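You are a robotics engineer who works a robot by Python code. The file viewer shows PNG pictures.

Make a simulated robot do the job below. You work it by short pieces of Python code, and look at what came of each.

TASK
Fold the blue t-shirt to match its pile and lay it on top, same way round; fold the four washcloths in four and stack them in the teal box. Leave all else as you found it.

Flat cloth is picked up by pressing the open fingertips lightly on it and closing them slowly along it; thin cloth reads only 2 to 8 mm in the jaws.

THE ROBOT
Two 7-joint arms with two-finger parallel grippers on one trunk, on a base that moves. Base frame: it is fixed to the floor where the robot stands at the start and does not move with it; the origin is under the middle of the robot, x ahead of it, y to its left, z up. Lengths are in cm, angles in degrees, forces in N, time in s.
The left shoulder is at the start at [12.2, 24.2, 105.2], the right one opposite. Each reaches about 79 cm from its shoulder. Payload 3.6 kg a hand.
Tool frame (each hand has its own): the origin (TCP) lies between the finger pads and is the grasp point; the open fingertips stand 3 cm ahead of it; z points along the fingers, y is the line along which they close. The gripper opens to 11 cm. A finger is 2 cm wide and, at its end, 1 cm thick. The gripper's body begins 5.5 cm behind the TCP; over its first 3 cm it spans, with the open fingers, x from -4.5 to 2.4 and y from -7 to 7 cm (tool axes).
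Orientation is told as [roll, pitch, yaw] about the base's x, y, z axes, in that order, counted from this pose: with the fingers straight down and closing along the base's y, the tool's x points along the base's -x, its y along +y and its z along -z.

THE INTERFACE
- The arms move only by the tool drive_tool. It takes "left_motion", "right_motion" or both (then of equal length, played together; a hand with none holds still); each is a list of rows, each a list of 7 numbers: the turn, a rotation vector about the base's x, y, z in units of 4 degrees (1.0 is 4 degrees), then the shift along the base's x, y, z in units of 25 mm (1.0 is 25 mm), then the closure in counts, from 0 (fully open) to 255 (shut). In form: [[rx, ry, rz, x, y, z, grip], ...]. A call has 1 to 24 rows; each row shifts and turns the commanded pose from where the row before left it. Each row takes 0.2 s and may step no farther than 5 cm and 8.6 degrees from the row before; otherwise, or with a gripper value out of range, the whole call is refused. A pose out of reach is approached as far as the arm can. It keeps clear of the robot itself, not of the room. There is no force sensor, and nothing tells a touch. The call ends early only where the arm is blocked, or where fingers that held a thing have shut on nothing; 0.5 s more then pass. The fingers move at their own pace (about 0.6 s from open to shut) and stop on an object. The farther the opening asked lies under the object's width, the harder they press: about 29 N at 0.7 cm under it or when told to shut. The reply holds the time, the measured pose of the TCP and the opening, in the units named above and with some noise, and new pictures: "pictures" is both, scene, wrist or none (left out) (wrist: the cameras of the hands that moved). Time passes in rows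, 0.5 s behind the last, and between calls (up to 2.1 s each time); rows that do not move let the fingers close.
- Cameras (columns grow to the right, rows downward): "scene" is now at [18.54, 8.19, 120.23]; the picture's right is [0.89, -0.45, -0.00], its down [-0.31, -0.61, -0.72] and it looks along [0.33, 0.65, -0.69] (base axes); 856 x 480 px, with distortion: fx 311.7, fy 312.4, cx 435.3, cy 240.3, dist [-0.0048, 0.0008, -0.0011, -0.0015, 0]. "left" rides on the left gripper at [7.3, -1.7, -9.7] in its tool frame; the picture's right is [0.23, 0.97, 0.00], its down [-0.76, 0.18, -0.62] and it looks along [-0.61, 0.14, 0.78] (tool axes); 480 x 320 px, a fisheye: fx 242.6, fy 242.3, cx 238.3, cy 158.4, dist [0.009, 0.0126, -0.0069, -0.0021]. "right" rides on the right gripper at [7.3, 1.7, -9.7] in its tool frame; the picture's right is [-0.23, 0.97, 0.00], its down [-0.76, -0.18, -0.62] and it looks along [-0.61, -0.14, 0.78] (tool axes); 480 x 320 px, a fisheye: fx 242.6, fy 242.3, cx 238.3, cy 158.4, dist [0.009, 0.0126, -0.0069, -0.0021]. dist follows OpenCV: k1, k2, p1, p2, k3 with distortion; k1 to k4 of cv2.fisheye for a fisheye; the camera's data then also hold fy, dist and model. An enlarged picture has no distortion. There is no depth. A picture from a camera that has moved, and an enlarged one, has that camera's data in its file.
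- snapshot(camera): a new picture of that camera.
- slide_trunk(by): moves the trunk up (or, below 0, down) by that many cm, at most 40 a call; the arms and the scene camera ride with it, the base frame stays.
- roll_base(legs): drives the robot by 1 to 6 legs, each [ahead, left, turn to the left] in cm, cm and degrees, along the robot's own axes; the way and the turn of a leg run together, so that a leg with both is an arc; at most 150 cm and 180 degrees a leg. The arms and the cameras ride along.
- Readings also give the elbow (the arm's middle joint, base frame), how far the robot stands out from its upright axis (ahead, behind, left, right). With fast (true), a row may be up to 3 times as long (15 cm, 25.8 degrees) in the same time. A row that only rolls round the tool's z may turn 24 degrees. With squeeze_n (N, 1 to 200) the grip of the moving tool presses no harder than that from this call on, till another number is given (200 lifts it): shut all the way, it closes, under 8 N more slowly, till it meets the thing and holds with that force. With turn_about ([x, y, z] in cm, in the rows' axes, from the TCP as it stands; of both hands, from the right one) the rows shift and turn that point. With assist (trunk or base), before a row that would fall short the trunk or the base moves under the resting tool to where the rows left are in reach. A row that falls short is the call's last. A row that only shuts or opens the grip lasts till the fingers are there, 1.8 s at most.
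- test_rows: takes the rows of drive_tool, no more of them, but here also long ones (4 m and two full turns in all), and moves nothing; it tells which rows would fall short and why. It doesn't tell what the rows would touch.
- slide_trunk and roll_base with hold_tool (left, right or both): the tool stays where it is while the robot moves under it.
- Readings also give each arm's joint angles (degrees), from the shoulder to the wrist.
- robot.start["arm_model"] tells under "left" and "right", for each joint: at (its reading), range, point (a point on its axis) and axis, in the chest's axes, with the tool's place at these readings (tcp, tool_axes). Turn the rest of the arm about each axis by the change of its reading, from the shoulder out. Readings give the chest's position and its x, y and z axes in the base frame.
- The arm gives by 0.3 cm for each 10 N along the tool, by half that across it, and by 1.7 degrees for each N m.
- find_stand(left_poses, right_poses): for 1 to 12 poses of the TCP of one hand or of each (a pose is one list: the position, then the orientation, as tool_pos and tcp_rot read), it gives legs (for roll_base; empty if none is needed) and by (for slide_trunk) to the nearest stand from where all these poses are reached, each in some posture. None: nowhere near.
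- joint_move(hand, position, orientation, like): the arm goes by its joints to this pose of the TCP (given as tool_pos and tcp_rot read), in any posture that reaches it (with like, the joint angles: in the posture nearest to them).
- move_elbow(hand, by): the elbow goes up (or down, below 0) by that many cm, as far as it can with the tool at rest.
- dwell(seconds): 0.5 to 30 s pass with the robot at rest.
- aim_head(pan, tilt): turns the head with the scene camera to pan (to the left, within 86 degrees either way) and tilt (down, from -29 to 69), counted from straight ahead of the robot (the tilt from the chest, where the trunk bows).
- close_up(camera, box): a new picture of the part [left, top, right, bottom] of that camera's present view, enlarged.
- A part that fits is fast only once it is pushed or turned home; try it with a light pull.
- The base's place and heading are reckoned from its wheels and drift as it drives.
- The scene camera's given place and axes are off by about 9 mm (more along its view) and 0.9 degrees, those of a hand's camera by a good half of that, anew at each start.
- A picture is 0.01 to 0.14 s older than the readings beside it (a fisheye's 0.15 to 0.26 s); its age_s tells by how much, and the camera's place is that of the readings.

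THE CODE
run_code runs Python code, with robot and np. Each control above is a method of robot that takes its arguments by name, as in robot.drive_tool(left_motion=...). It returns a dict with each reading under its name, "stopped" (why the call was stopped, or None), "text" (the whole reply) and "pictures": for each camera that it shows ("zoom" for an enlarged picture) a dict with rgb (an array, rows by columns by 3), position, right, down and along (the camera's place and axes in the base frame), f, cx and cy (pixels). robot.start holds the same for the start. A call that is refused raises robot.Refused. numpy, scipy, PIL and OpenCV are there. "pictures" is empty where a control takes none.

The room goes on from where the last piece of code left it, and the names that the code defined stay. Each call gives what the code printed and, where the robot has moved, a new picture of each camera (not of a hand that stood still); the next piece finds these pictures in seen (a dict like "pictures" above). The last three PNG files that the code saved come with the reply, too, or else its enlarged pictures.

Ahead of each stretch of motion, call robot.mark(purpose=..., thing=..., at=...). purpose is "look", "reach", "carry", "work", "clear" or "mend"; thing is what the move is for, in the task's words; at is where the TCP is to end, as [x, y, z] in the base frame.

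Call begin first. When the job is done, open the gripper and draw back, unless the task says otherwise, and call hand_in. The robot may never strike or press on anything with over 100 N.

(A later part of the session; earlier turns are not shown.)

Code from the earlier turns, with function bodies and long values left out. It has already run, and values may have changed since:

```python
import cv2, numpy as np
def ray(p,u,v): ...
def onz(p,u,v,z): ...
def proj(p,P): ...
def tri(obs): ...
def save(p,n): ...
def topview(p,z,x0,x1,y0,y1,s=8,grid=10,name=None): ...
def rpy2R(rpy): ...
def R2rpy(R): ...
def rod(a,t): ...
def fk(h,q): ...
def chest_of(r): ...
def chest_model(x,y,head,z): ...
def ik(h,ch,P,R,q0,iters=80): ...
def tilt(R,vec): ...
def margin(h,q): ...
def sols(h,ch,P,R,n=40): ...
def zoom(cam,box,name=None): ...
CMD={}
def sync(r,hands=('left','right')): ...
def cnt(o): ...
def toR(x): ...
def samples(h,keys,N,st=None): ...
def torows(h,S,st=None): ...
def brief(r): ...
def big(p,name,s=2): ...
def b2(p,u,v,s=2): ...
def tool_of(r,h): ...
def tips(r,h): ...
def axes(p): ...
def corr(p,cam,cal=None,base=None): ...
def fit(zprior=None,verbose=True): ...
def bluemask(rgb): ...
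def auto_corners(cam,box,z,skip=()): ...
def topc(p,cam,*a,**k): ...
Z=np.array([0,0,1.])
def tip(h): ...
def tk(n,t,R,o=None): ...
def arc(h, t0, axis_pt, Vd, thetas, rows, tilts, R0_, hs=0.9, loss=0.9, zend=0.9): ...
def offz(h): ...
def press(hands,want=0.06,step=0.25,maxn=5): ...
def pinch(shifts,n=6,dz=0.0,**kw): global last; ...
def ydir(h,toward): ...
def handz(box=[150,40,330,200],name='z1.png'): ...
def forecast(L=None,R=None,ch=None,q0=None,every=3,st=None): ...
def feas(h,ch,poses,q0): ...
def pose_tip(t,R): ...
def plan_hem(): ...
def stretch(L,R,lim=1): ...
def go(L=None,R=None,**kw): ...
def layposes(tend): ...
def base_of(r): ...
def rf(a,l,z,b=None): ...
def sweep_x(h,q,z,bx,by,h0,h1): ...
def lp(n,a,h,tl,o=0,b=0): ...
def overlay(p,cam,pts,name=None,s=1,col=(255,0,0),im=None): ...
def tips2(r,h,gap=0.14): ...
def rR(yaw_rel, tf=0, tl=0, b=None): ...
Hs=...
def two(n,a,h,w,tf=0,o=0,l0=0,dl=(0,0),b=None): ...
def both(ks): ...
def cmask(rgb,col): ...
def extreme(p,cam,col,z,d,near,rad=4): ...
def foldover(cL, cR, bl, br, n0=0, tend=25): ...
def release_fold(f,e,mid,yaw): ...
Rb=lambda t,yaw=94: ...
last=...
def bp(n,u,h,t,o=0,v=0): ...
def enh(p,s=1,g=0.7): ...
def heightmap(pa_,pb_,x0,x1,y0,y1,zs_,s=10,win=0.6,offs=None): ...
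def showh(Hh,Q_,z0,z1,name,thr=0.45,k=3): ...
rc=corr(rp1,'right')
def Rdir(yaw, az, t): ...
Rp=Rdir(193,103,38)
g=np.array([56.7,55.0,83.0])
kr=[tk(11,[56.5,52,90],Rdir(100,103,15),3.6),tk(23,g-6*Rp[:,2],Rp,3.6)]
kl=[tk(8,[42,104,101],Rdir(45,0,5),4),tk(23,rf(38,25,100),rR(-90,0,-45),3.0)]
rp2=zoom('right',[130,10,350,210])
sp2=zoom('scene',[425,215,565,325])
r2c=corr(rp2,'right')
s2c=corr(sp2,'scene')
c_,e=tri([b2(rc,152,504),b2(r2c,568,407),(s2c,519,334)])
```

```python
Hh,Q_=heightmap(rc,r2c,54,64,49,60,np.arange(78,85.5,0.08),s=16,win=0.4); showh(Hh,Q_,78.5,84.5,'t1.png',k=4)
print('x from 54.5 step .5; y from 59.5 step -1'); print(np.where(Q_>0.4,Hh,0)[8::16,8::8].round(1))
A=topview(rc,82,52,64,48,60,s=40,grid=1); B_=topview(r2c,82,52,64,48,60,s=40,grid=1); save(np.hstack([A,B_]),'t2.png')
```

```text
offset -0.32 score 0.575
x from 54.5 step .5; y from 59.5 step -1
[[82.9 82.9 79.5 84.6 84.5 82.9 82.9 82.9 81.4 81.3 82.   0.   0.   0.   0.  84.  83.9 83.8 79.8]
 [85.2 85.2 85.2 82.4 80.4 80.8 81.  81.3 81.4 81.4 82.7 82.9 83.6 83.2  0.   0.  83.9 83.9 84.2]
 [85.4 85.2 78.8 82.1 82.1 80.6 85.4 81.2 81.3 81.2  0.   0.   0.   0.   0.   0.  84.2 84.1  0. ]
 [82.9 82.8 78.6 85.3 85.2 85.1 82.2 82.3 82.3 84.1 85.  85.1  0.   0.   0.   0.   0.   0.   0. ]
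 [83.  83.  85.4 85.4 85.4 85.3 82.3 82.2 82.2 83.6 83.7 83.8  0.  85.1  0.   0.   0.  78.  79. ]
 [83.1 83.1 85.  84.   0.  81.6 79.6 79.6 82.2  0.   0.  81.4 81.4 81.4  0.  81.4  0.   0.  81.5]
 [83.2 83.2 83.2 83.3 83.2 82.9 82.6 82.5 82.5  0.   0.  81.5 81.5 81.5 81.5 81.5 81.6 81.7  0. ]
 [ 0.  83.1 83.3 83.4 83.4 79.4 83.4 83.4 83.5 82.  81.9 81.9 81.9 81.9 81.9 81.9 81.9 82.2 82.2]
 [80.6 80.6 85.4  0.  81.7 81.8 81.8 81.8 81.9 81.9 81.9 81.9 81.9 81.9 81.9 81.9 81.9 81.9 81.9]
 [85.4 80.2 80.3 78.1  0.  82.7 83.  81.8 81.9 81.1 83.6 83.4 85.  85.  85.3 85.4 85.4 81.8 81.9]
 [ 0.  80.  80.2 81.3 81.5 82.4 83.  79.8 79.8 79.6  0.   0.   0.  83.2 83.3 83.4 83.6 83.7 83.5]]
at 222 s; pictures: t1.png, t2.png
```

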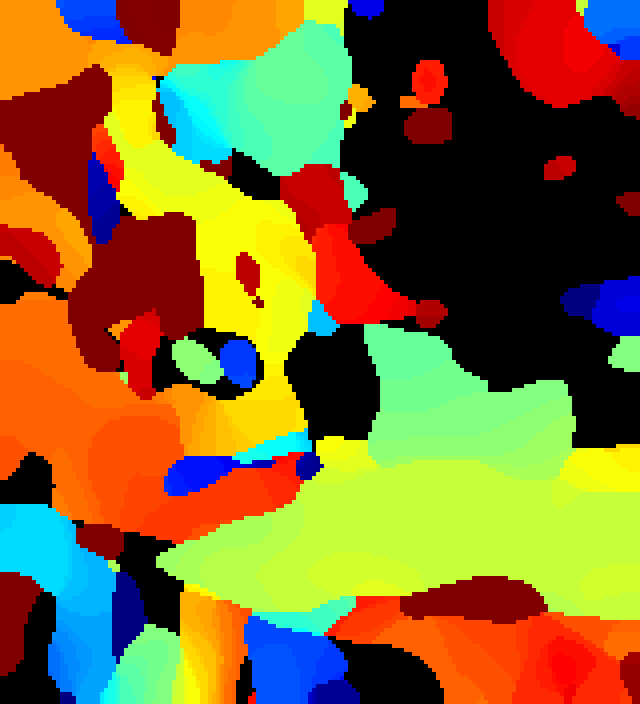

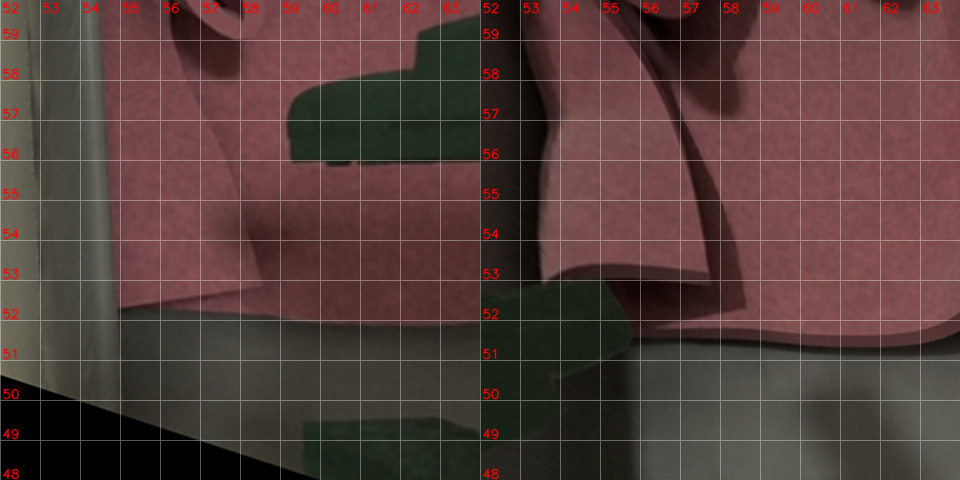

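```python
Rp=Rdir(98,188,4); g=np.array([57.45,54.25,81.75])
kr=[tk(8,[57.6,53,88],Rdir(135,130,16),3.0),tk(13,g+3.2*Z,Rp,3.0)]
q=forecast(None,kr,every=13); r=go(None,kr); rp3=zoom('right',[140,20,330,190]); save(enh(rp3,2),'z2.png')
A=topc(rp3,'right',82.4,52,64,48,60,s=40,grid=1,name='t2.png')
```

```text
right 13 [ 110   28 -132  106  113  -62   15] err 0.0 elbow [ 60.  31. 124.]
right elbow max x 59.7 min z 117.5
t 225.8 stopped None
  left [34.59, 90.41, 102.02] [-0.1, -44.9, -64.3] open 3.18 off [ 0.12 -0.1  -0.1 ] 0.1 q [88, 84, -89, 120, 146, -71, -48] elb [0, 105, 119]
  right [57.69, 54.24, 87.92] [3.9, 0.2, 98.0] open 2.98 off [ 0.03 -0.04 -0.02] 0.2 q [107, 31, -127, 107, 112, -67, 17] elb [60, 30, 123]
at 226 s; pictures: scene, right, z2.png, t2.png
```

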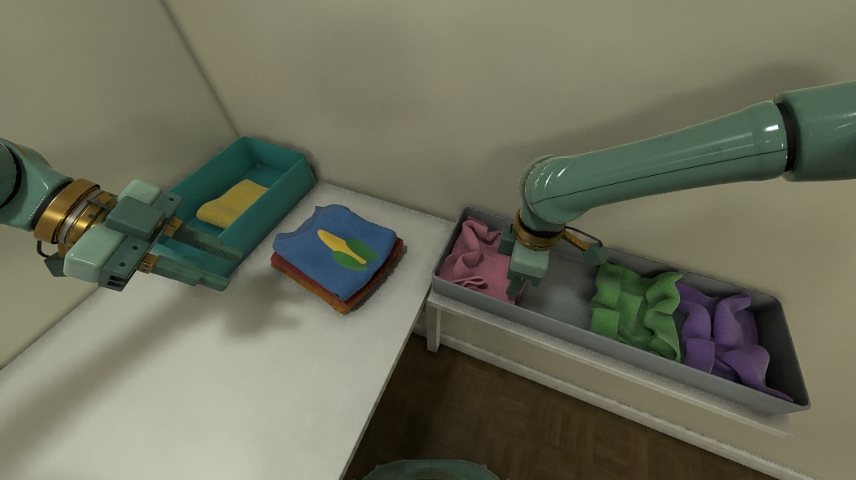

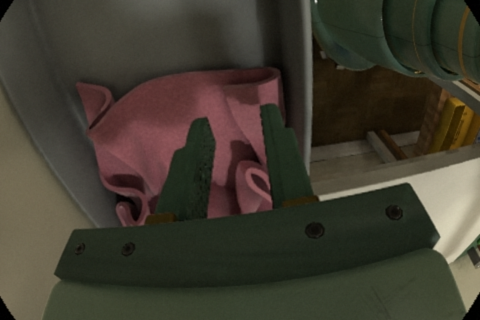

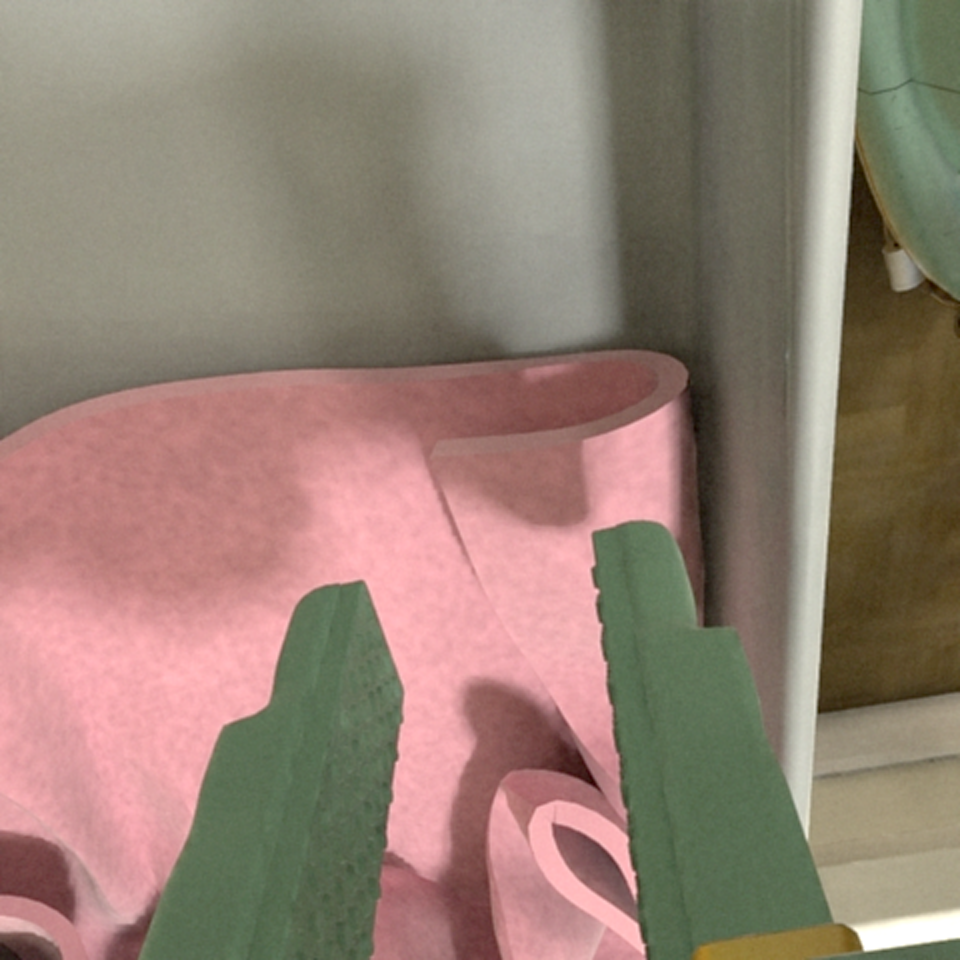

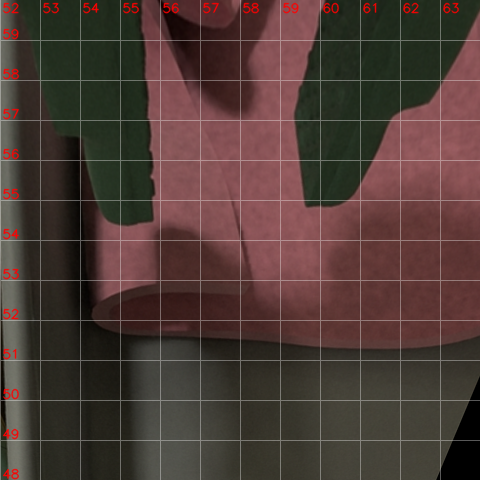

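```python
r=go(None,[tk(4,[57.45,54.15,81.75],Rp,3.0)]); press(('right',),want=0.04,step=0.2,maxn=5)
save(enh(zoom('right',[140,20,330,190])),'z1.png')
```

```text
t 227.0 stopped None
  left [34.59, 90.45, 102.0] [-0.1, -45.0, -64.2] open 3.18 off [ 0.12 -0.06 -0.12] 0.1 q [88, 84, -89, 120, 146, -71, -48] elb [0, 105, 119]
  right [57.7, 54.13, 84.65] [4.0, 0.2, 98.1] open 2.98 off [ 0.04 -0.05 -0.09] 0.2 q [102, 30, -128, 104, 107, -64, 16] elb [60, 31, 121]
press {'right': (np.float64(84.54), np.float64(-0.02))}
press {'right': (np.float64(84.34), np.float64(-0.06))}
press {'right': (np.float64(84.14), np.float64(-0.0))}
press {'right': (np.float64(83.94), np.float64(-0.01))}
press {'right': (np.float64(83.74), np.float64(0.05))}
at 230 s; pictures: scene, right, z1.png
```

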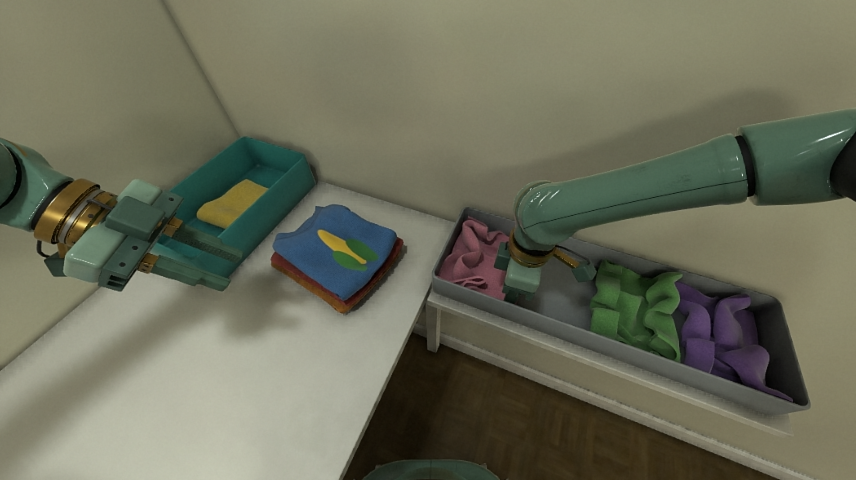

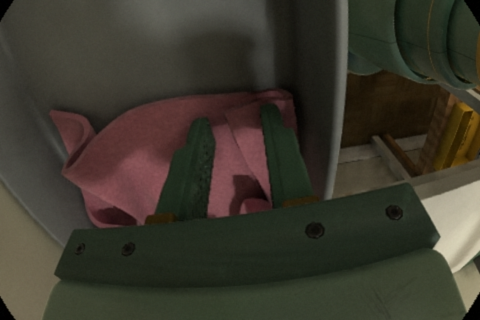

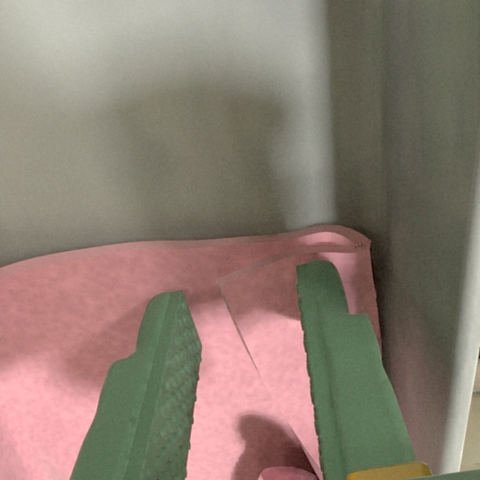

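```python
yy=ydir('right',np.array([-1,0,0.]))
r=pinch({'right':1.3*yy},n=5,dz=0.08)
save(enh(zoom('right',[140,20,330,190])),'z1.png')
if r['right_opening']>0.15:
    robot.mark(purpose='carry',thing='pink washcloth to the table',at=[12,88,130])
    r=go(None,[tk(6,tip('right')+[1.5,0.5,11],Rdir(102,188,0),0)])
    save(enh(zoom('right',[110,0,370,210])),'z2.png'); save(enh(zoom('scene',[430,190,600,330])),'z3.png')
```

```text
t 231.7 stopped None
  left [34.58, 90.45, 102.0] [-0.1, -45.0, -64.2] open 3.18 off [ 0.11 -0.06 -0.12] 0.1 q [88, 84, -89, 120, 146, -71, -48] elb [0, 105, 119]
  right [56.44, 53.94, 83.8] [4.0, 0.1, 98.0] open 0.48 off [ 0.07 -0.06 -0.02] 0.1 q [100, 30, -127, 105, 104, -64, 19] elb [60, 31, 120]
t 233.4 stopped None
  left [34.58, 90.47, 101.99] [-0.1, -45.0, -64.2] open 3.18 off [ 0.11 -0.04 -0.13] 0.1 q [88, 84, -89, 120, 146, -71, -48] elb [0, 105, 119]
  right [57.71, 54.44, 94.81] [0.0, 0.4, 102.3] open 0.26 off [ 0.05 -0.03 -0.02] 0.5 q [115, 33, -123, 113, 116, -75, 18] elb [59, 29, 127]
at 233 s; pictures: scene, right, z1.png, z2.png, z3.png
```

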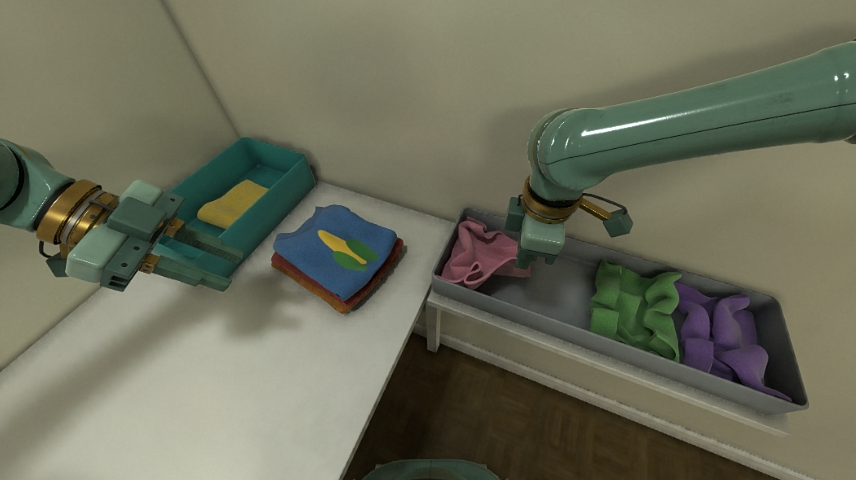

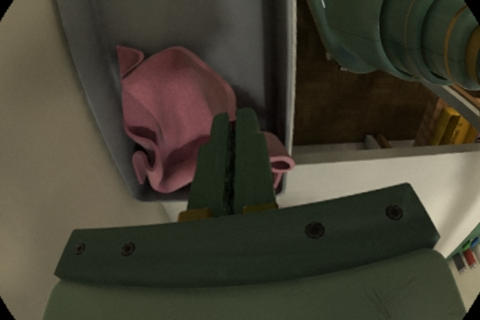

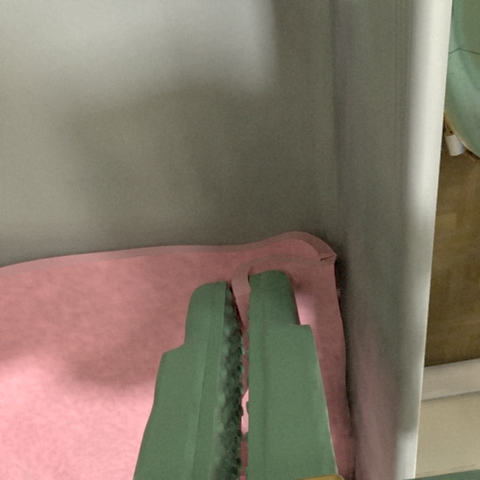

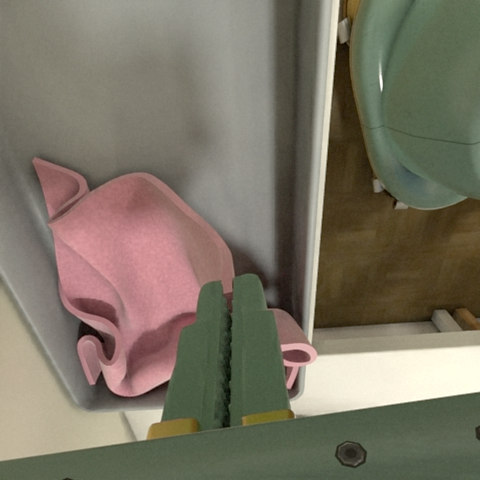

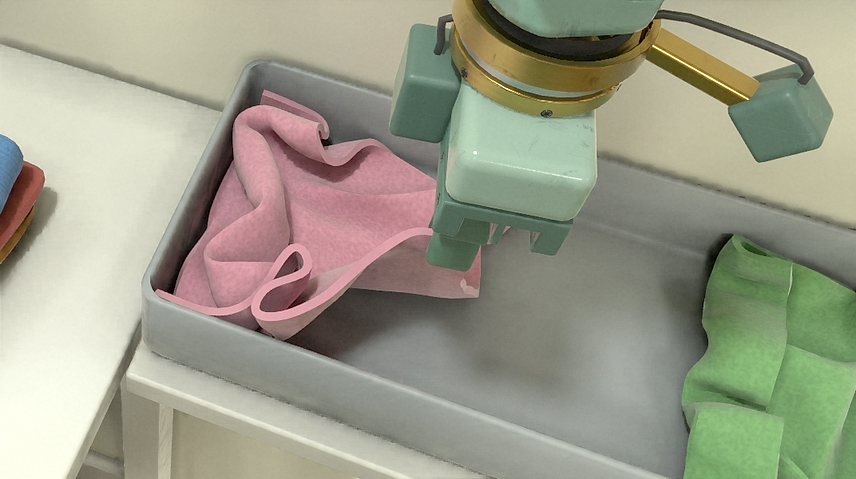

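```python
def lift_and_turn(xy,yaw0):
    global last
    r=robot.slide_trunk(by=10); last=r; sync(r)
    kr=[tk(6,[xy[0],xy[1],121],[0,0,yaw0],0),tk(9,[xy[0]-2,(xy[1]*2+60)/3,127.5],rR(85),0),tk(15,rf(39,-2,128),rR(90),0)]
    kl=[tk(15,rf(38,23,110),rR(-90,0,-45),3.0)]
    q=forecast(kl,kr,every=15); r=go(kl,kr,test=True); b0=base_of(last); sx=sweep_x('right',q['right'],130.3,b0[0],b0[1],b0[2],94); print('sweep',sx)
    if 'every row is in reach' not in r['text'] or sx>68: return False
    r=go(kl,kr); return True
def hang_pics():
    global Hs
    Hs=dict(scene=zoom('scene',[330,100,550,330]),left=zoom('left',[140,30,330,230]),right=zoom('right',[140,0,330,160]))
    save(enh(Hs['scene']),'z1.png'); save(enh(Hs['left'],2),'z2.png'); save(enh(Hs['right'],2),'z3.png')
def turn_to(hd):
    global last
    r=robot.roll_base(legs=[[0,0,float(hd-base_of(last)[2])]]); last=r; sync(r); print(r['robot x, y, heading'],r['stopped'],r['left_opening'],r['right_opening'])
if lift_and_turn([58,57],106) and last['right_opening']>0.15:
    turn_to(92); hang_pics()
```

```text
left 15 [ 52  76 -52 116 140 -78 -38] err 0.0 elbow [  1. 104. 125.]
left elbow max x 0.7 min z 125.1
right 15 [ 132   14 -100   93  161 -108   19] err 0.0 elbow [ 51.  36. 149.]
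right elbow max x 57.5 min z 133.4
left max step 0.19 max turn 0.0
right max step 4.35 max turn 1.7
every row is in reach
sweep 59.716244122376025
t 238.7 stopped None
  left [35.33, 88.73, 112.18] [-0.4, -44.9, -63.9] open 3.18 off [-0.01  0.02  0.06] 0.3 q [52, 76, -52, 116, 140, -78, -38] elb [1, 104, 125]
  right [47.95, 64.76, 131.16] [0.5, -0.1, 115.4] open 0.26 off [-0.05  0.06  0.16] 0.6 q [131, 14, -99, 93, 162, -109, 20] elb [51, 36, 149]
[12.34, 49.68, 91.9] None 3.18 0.26
at 242 s; pictures: scene, right, left, z1.png, z2.png, z3.png
```

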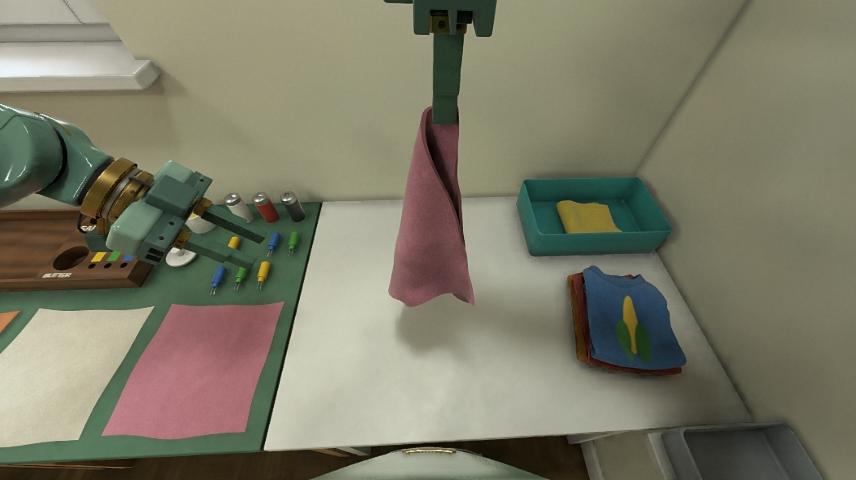

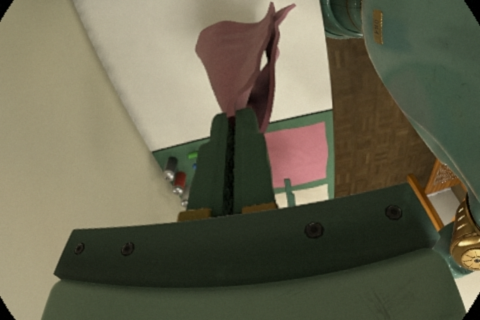

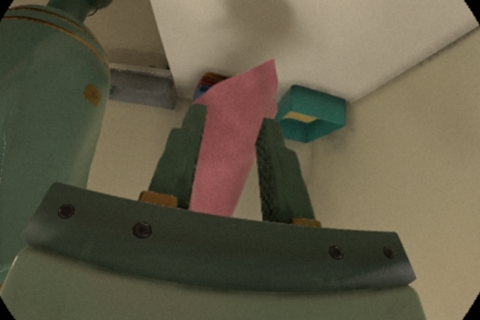

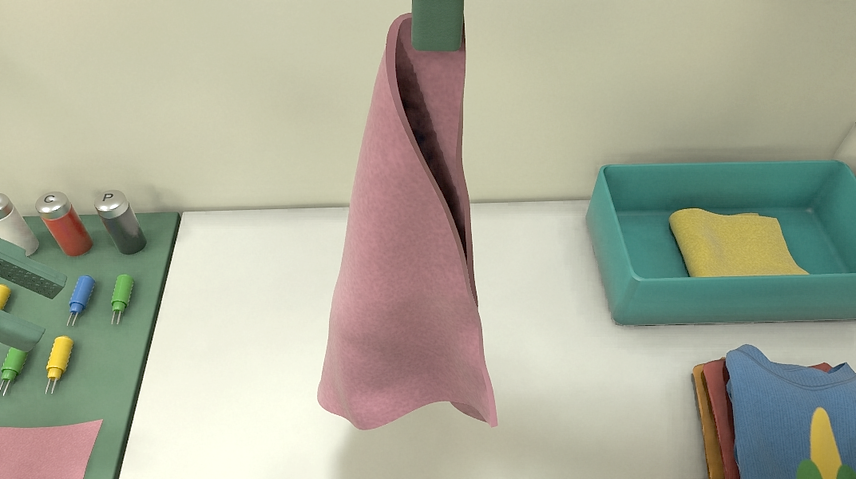

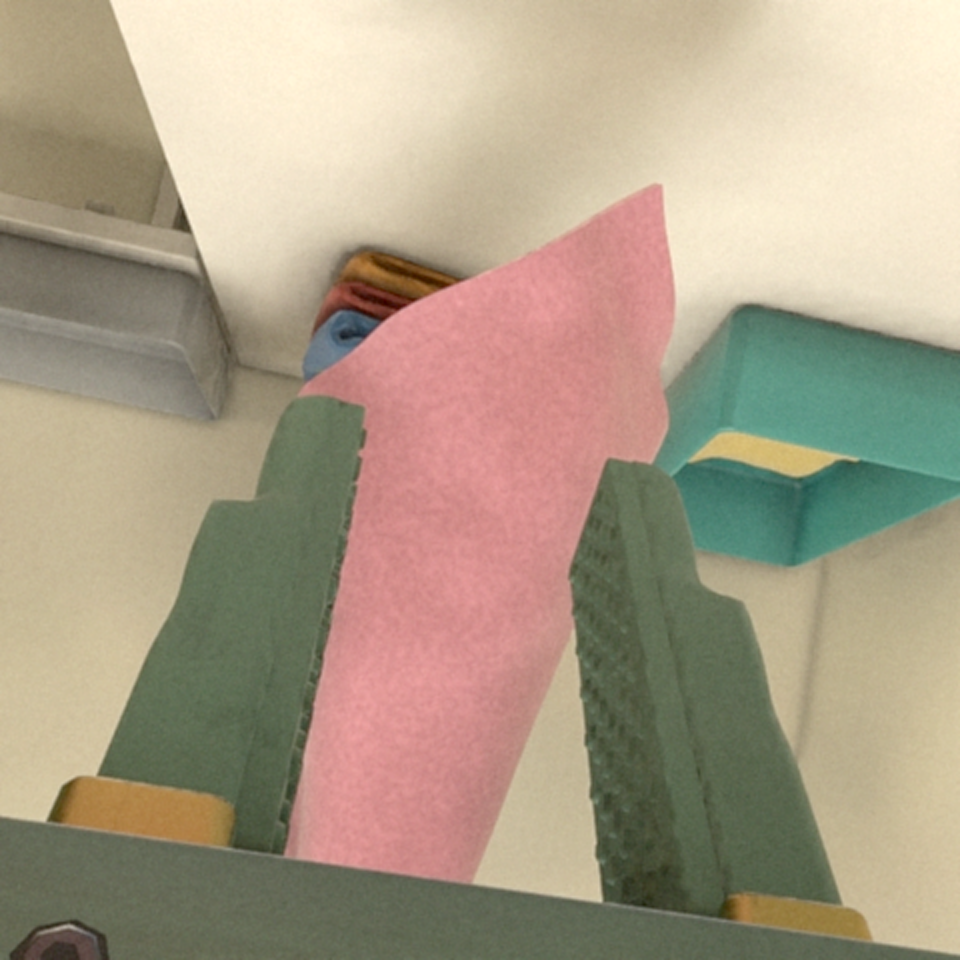

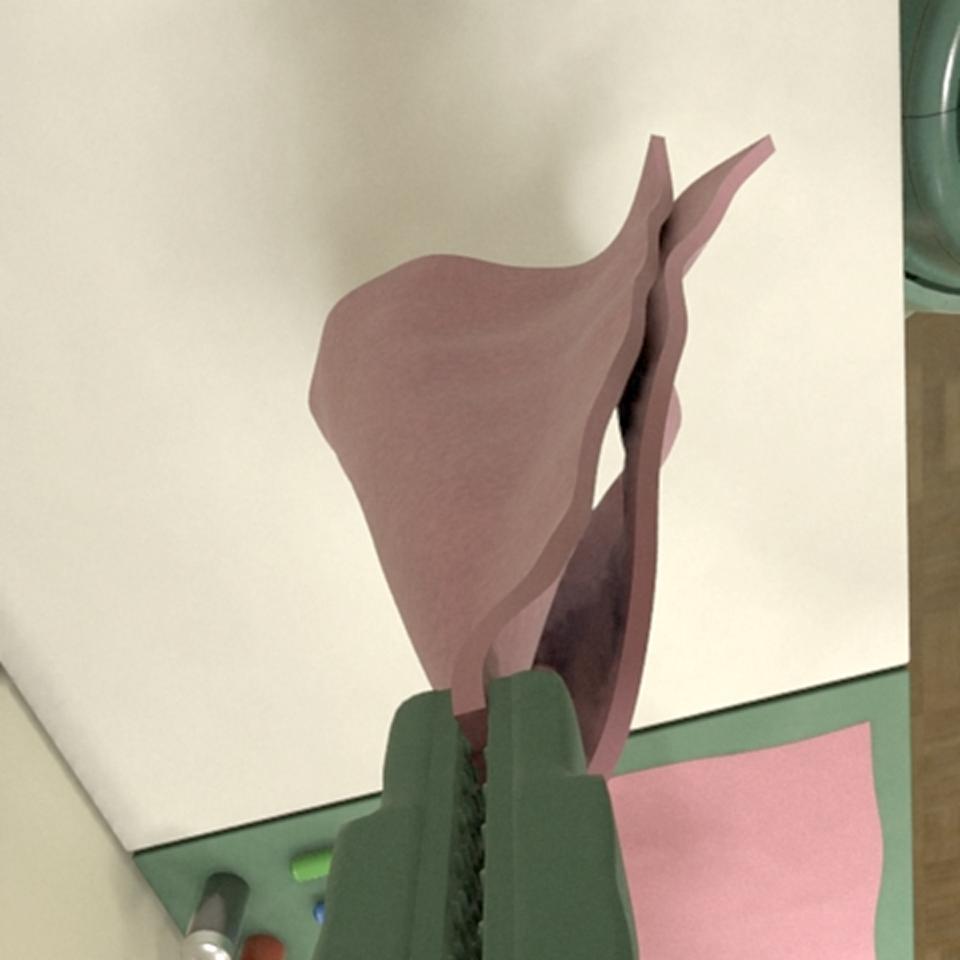

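```python
def hc_(): return corr(Hs['scene'],'scene'),corr(Hs['left'],'left'),corr(Hs['right'],'right')
sc,lc,rc=hc_(); tR=tip('right')
B,e=tri([(sc,495,426),b2(rc,771,142)]); print(B,e,np.linalg.norm(B-tR),tR)
w=onz(*b2(rc,690,215),B[2]); azB=np.degrees(np.arctan2(*(B-w)[[1,0]])); print('points to',azB, 'B2',onz(*b2(rc,657,135),B[2]))
def Rside(az,t=72):  # left hand, fingers toward azimuth az, t from the vertical, camera underneath
    return Rdir(az,az,t)
rot=-105; tR2=rf(42,-3,128); Bp=tR2+rod([0,0,1],np.radians(rot))@(B-tR); az=azB+rot+180; print(Bp,az)
robot.mark(purpose='reach',thing='pink washcloth, second corner',at=Bp.tolist())
Rg=Rside(az,62)
kr=[tk(7,(tR+tR2)/2,rR(90+rot/2),0),tk(14,tR2,rR(90+rot),0)]; kl=[tk(14,Bp-9*Rg[:,2],Rg,2.2)]
q=forecast(kl,kr,every=14); r=go(kl,kr,test=True)
if 'every row is in reach' in r['text']:
    r=go(kl,kr); robot.dwell(seconds=1.0); hang_pics()
```

```text
[ 16.74  80.15 107.79] [0.03, 0.03] 22.427886683537224 [ 12.57  88.53 128.17]
points to -61.751012679652824 B2 [ 17.49  83.12 107.79]
[  4.76  89.89 107.62] 13.248987320347169
left 14 [ 45  70 -51 125 127 -48 -36] err 0.0 elbow [-41.  62. 122.]
left elbow max x -41.1 min z 122.0
right 14 [ 133   14 -107   88  162 -106  116] err 0.0 elbow [ 40.  79. 150.]
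right elbow max x 40.1 min z 149.1
left max step 0.91 max turn 1.7
right max step 0.31 max turn 8.1
every row is in reach
t 246.1 stopped None
  left [-5.55, 87.4, 113.25] [0.1, -61.9, 13.2] open 2.28 off [-0.   -0.07 -0.01] 0.1 q [45, 70, -51, 125, 127, -48, -36] elb [-41, 62, 122]
  right [13.97, 91.76, 131.06] [-0.1, -0.1, 77.0] open 0.26 off [0.02 0.   0.06] 0.2 q [136, 13, -110, 88, 164, -103, 112] elb [40, 78, 151]
at 247 s; pictures: scene, right, left, z1.png, z2.png, z3.png
```

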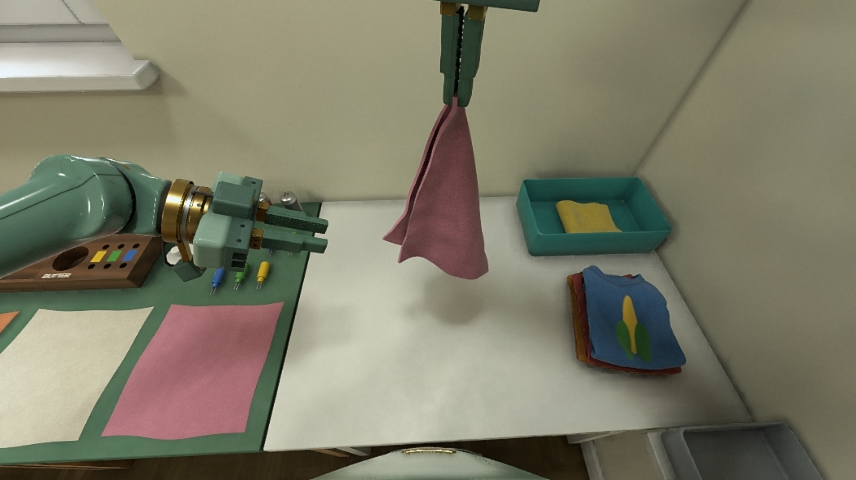

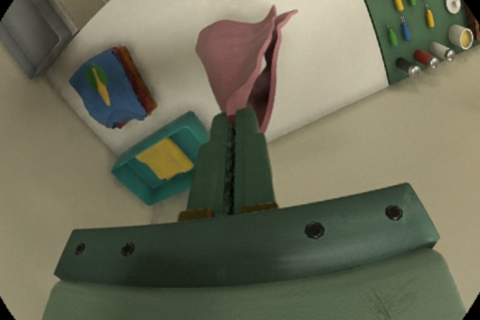

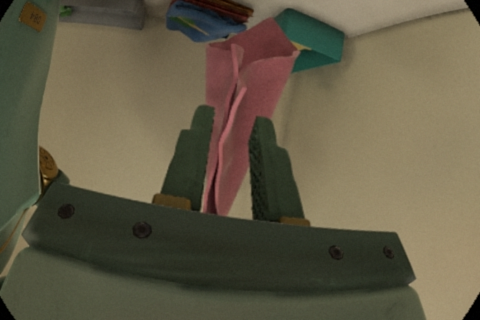

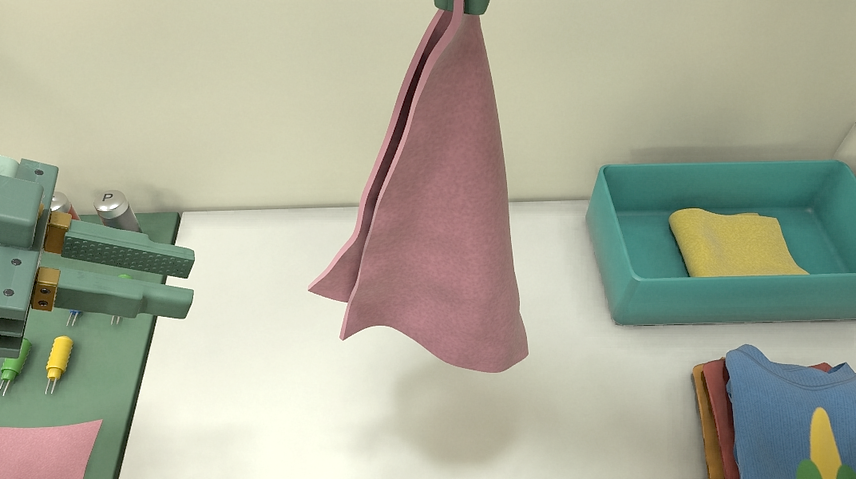

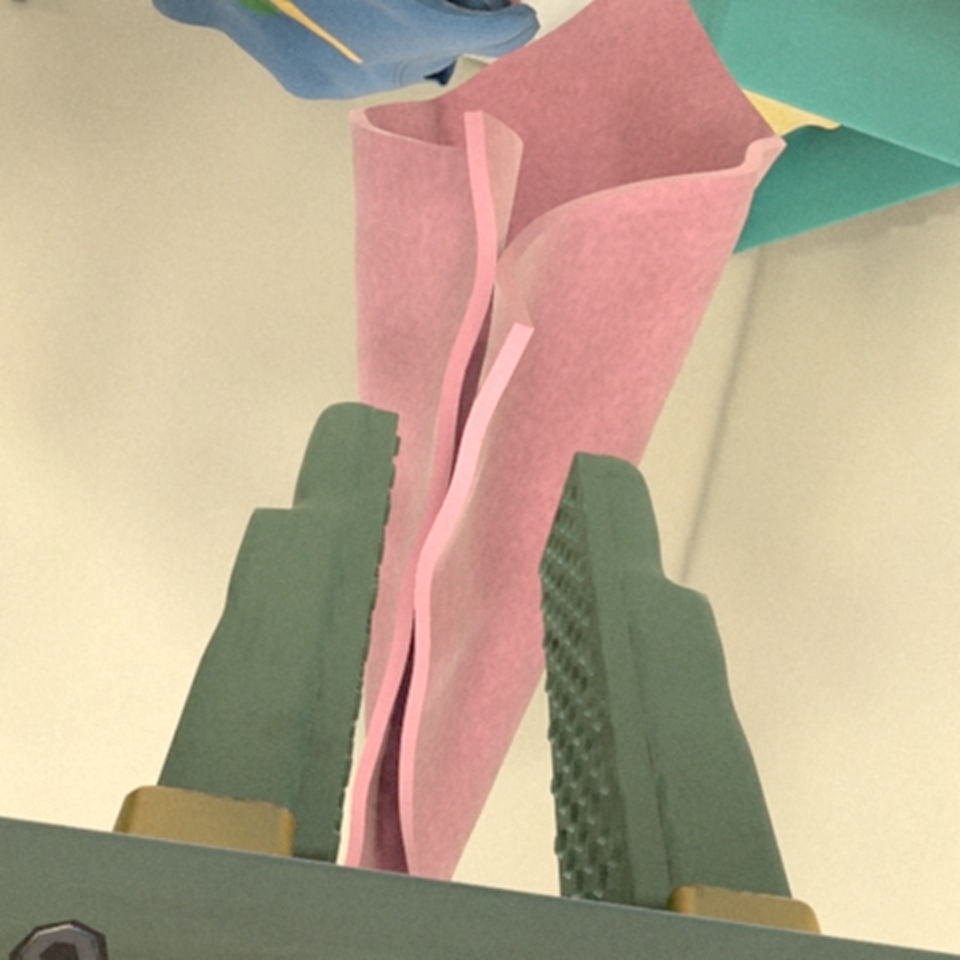

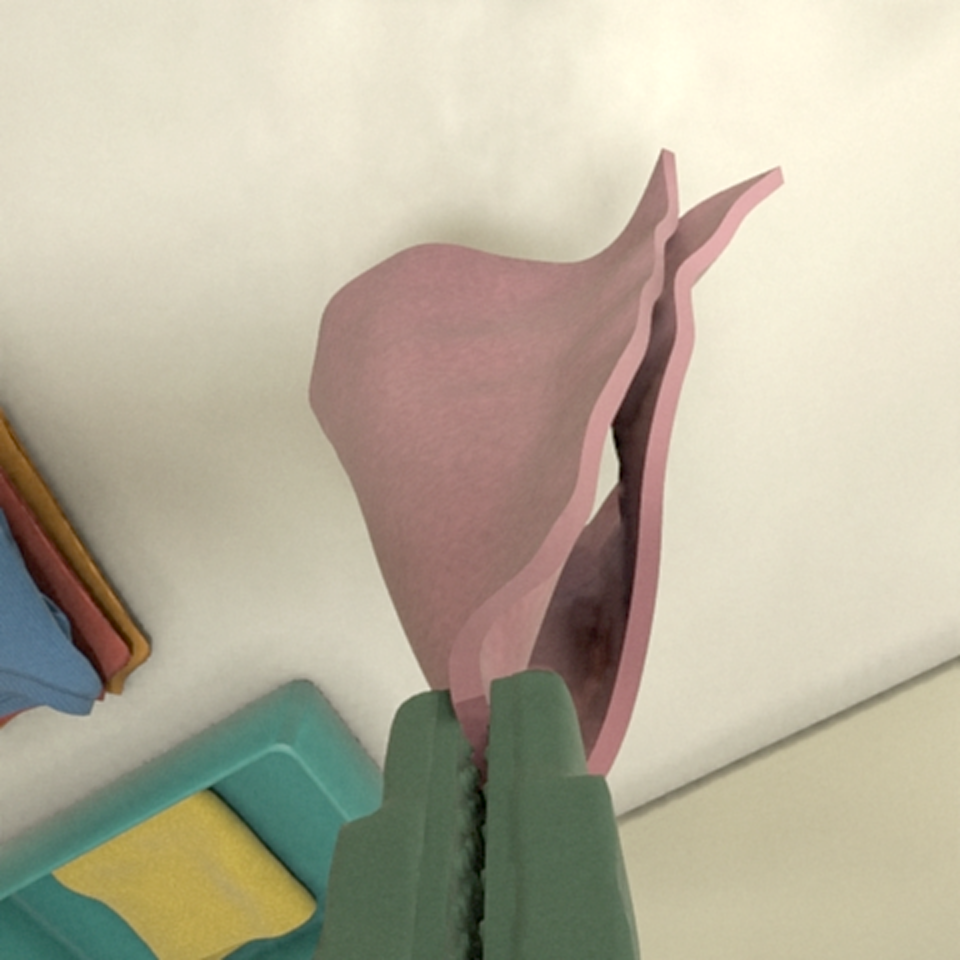

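```python
import inspect
sc,lc,rc=hc_()
B,e=tri([(sc,308,290),b2(lc,523,326),b2(rc,781,174)]); print(B,e)
print(tri([(sc,308,290),b2(lc,523,326)]))
print(tri([b2(lc,523,326),b2(rc,781,174)]))
B2,e=tri([(sc,342,339),b2(lc,473,113),b2(rc,668,151)]); print(B2,e)
print(tip('left'),tip('right'),CMD['left']['o'])
save(enh(Hs['scene']),'z1.png'); save(enh(Hs['left'],2),'z2.png'); save(enh(Hs['right'],2),'z3.png')
print([ (k,Hs[k]['rgb'].shape) for k in Hs])
```

```text
[  4.55  90.51 108.16] [0.62, 0.36, 0.51]
(array([  4.08,  90.33, 108.26]), [0.36, 0.36])
(array([  5.01,  90.77, 108.31]), [0.16, 0.16])
[  6.72  89.22 103.76] [0.59, 0.26, 0.49]
[ -2.97  88.07 111.85] [ 13.95  91.76 128.  ] 2.2
[('scene', (479, 856, 3)), ('left', (480, 480, 3)), ('right', (480, 480, 3))]
at 247 s; pictures: z1.png, z2.png, z3.png
```

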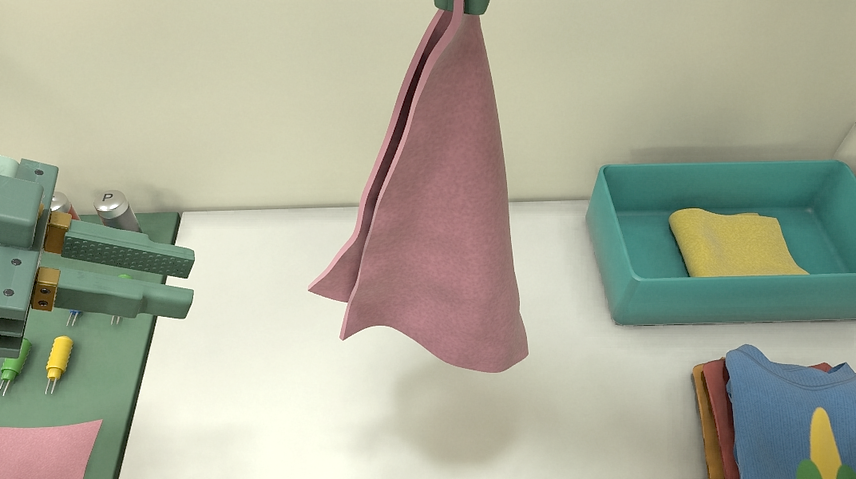

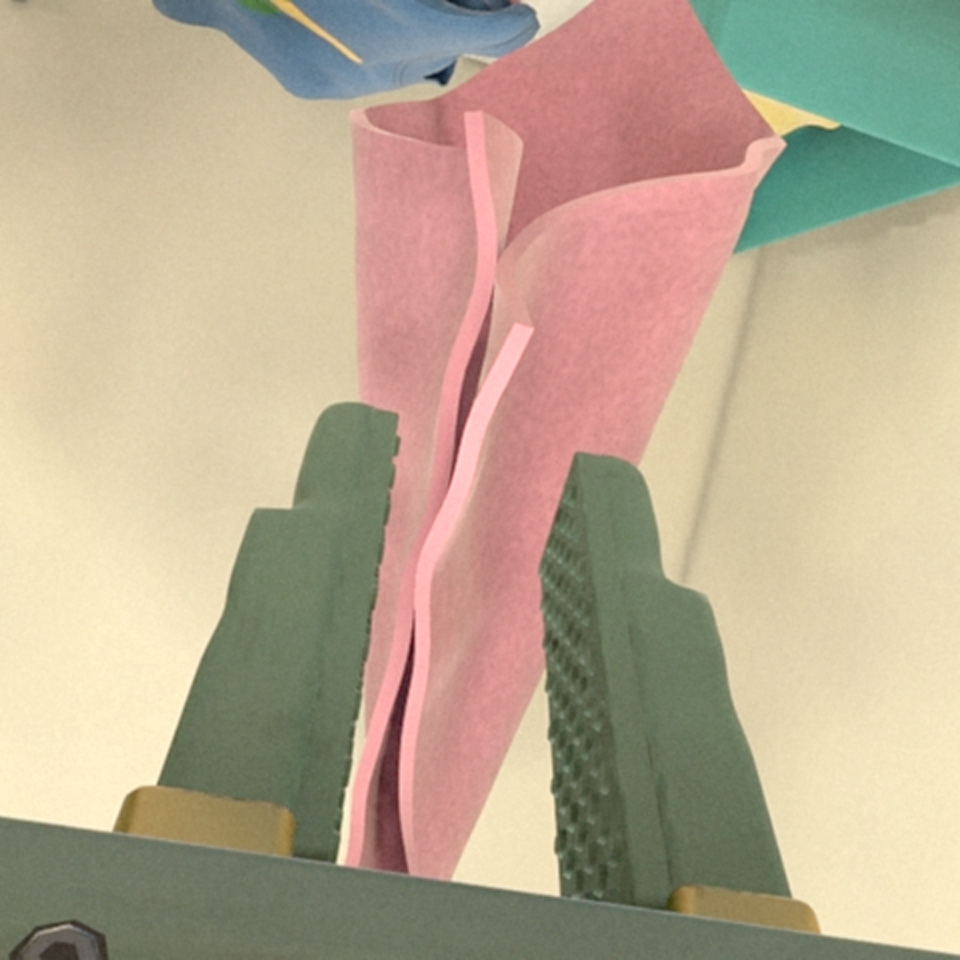

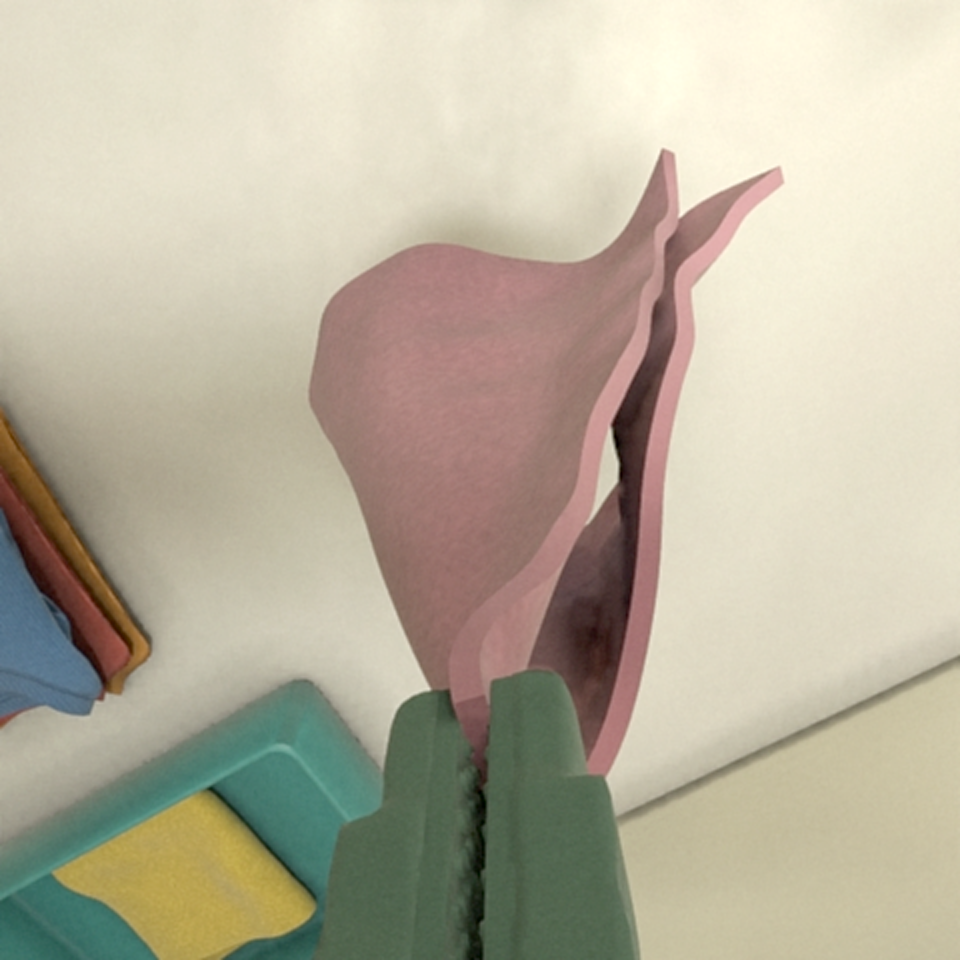

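```python
def dens(P,n=12):
    P=np.array(P,float); return np.concatenate([np.linspace(P[i],P[i+1],n,endpoint=False) for i in range(len(P)-1)]+[P[-1:]])
def curve3(pa,A,pb,Bc,sa=2,sb=2):
    out=[]; D=dens(Bc)
    for u,v in A:
        best=None
        for k,(u2,v2) in enumerate(D):
            X,e=tri([b2(pa,u,v,sa),b2(pb,u2,v2,sb)])
            if best is None or e[0]<best[1]: best=(X,e[0],k)
        out.append(best)
        print((u,v),np.round(best[0],1),best[1],best[2])
    return np.array([o[0] for o in out])
print('B edge'); EB=curve3(lc,[(523,326),(490,400),(460,490),(425,570),(420,660),(408,780)],rc,[(781,174),(735,212),(688,275),(685,350),(662,450),(650,550),(630,680)])
print('B2 edge'); EB2=curve3(lc,[(473,113),(480,200),(486,270),(460,360),(440,480),(418,560),(405,640)],rc,[(668,151),(670,220),(655,280),(640,345),(600,420),(580,500),(540,560),(470,630)])
print('B lower edge'); curve3(lc,[(523,326),(505,295),(497,270)],rc,[(775,168),(720,195),(680,218)])
print('scene check'); 
for X in EB: print(np.round(proj(sc,X)))
for X in EB2: print(np.round(proj(sc,X)))
```

```text
B edge
(523, 326) [  8.1  92.  107.9] 0.02 25
(490, 400) [  8.2  91.5 109.8] 0.01 25
(460, 490) [  8.5  91.3 112.2] 0.01 27
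(425, 570) [  8.6  90.8 114.3] 0.02 27
(420, 660) [  9.3  91.3 116.8] 0.0 37
(408, 780) [ 10.6  92.  120.7] 0.0 51
B2 edge
(473, 113) [  7.2  89.5 103.8] 0.03 1
(480, 200) [  7.7  90.2 105.4] 0.0 8
(486, 270) [  8.2  90.8 106.8] 0.0 15
(460, 360) [  8.5  90.7 109. ] 0.01 18
(440, 480) [  9.3  90.9 112. ] 0.01 27
(418, 560) [  9.6  90.8 114.2] 0.01 31
(405, 640) [ 10.7  91.2 116.6] 0.01 42
B lower edge
(523, 326) [  5.1  90.7 108.3] 0.27 0
(505, 295) [  5.3  90.5 107.7] 0.0 2
(497, 270) [  6.4  90.5 107.1] 0.0 11
scene check
[[366. 272.]]
[[366. 259.]]
[[367. 239.]]
[[367. 222.]]
[[376. 187.]]
[[396. 129.]]
[[356. 331.]]
[[361. 311.]]
[[367. 294.]]
[[370. 276.]]
[[380. 245.]]
[[383. 223.]]
[[399. 192.]]
at 247 s; pictures: none, as the robot has not moved
```

```python
SB=[(308,290),(325,272),(345,247),(356,228),(360,200),(375,160),(395,105),(415,58),(440,15)]
SB2=[(342,339),(346,320),(354,292),(362,255),(372,215),(385,185),(397,155),(410,100),(425,65),(450,30)]
print('B edge left'); EB=curve3(sc,SB,lc,[(523,326),(490,400),(460,490),(425,570),(420,660),(408,780),(412,880)],1,2)
print('B edge right'); EBr=curve3(sc,SB,rc,[(781,174),(735,212),(688,275),(685,350),(662,450),(650,550),(630,680),(600,770)],1,2)
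print('B2 edge left'); EB2=curve3(sc,SB2,lc,[(473,113),(480,200),(486,270),(460,360),(440,480),(418,560),(405,640),(370,730),(352,860)],1,2)
print('B2 edge right'); EB2r=curve3(sc,SB2,rc,[(668,151),(670,220),(655,280),(640,345),(600,420),(580,500),(540,560),(470,630)],1,2)
print('B lower'); curve3(sc,[(308,291),(328,297),(347,302)],lc,[(523,326),(505,295),(497,270),(510,245),(540,215),(600,190)],1,2)
im=enh(Hs['scene'])[200:360,280:440]; save(cv2.resize(im,None,fx=5,fy=5,interpolation=cv2.INTER_CUBIC),'z1.png')
```

```text
B edge left
(308, 290) [  4.1  90.3 108.3] 0.36 0
(325, 272) [  5.4  90.8 109.1] 0.01 6
(345, 247) [  7.   90.9 111.7] 0.01 22
(356, 228) [  7.9  90.7 113.9] 0.02 34
(360, 200) [  8.3  90.9 116.1] 0.02 45
(375, 160) [  9.3  91.5 118.8] 0.0 55
(395, 105) [ 10.5  92.3 122.1] 0.04 66
(415, 58) [ 11.6  93.1 124.4] 0.11 72
(440, 15) [ 13.2  94.  125.7] 0.73 72
B edge right
(308, 290) [  4.4  90.8 107.1] 0.47 0
(325, 272) [  5.5  90.4 109.7] 0.01 2
(345, 247) [  7.1  90.2 112.6] 0.02 14
(356, 228) [  8.   90.2 114.4] 0.02 20
(360, 200) [  8.5  89.6 117.4] 0.0 22
(375, 160) [  9.4  90.5 119.7] 0.01 37
(395, 105) [ 10.6  91.3 122.8] 0.01 52
(415, 58) [ 11.6  92.5 124.9] 0.0 66
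(440, 15) [ 12.8  93.6 126.6] 0.01 81
B2 edge left
(342, 339) [  6.3  89.1 103.9] 0.3 0
(346, 320) [  6.6  89.7 105. ] 0.01 7
(354, 292) [  7.3  90.5 107.3] 0.0 26
(362, 255) [  8.1  90.6 111.3] 0.03 45
(372, 215) [  9.   90.7 115. ] 0.01 65
(385, 185) [  9.9  90.7 117.6] 0.0 77
(397, 155) [ 10.6  90.6 120. ] 0.01 86
(410, 100) [ 11.4  91.  123.3] 0.06 95
(425, 65) [ 12.4  91.6 124.5] 0.53 96
(450, 30) [ 13.8  92.2 125.6] 1.01 96
B2 edge right
(342, 339) [  6.6  89.4 102.9] 0.5 0
(346, 320) [  7.1  89.  105.9] 0.32 0
(354, 292) [  7.7  88.6 109.9] 0.03 0
(362, 255) [  8.3  89.3 112.9] 0.01 10
(372, 215) [  9.1  89.5 116.2] 0.02 21
(385, 185) [  9.9  90.2 118.1] 0.01 34
(397, 155) [ 10.7  90.3 120.3] 0.02 43
(410, 100) [ 11.4  90.  124.1] 0.01 54
(425, 65) [ 12.1  90.2 126. ] 0.0 67
(450, 30) [ 13.3  90.1 127.9] 0.01 82
B lower
(308, 291) [  4.1  90.1 107.9] 0.0 14
(328, 297) [  5.4  90.4 106.8] 0.0 33
(347, 302) [  6.6  91.  105.7] 0.2 45
at 247 s; pictures: z1.png
```

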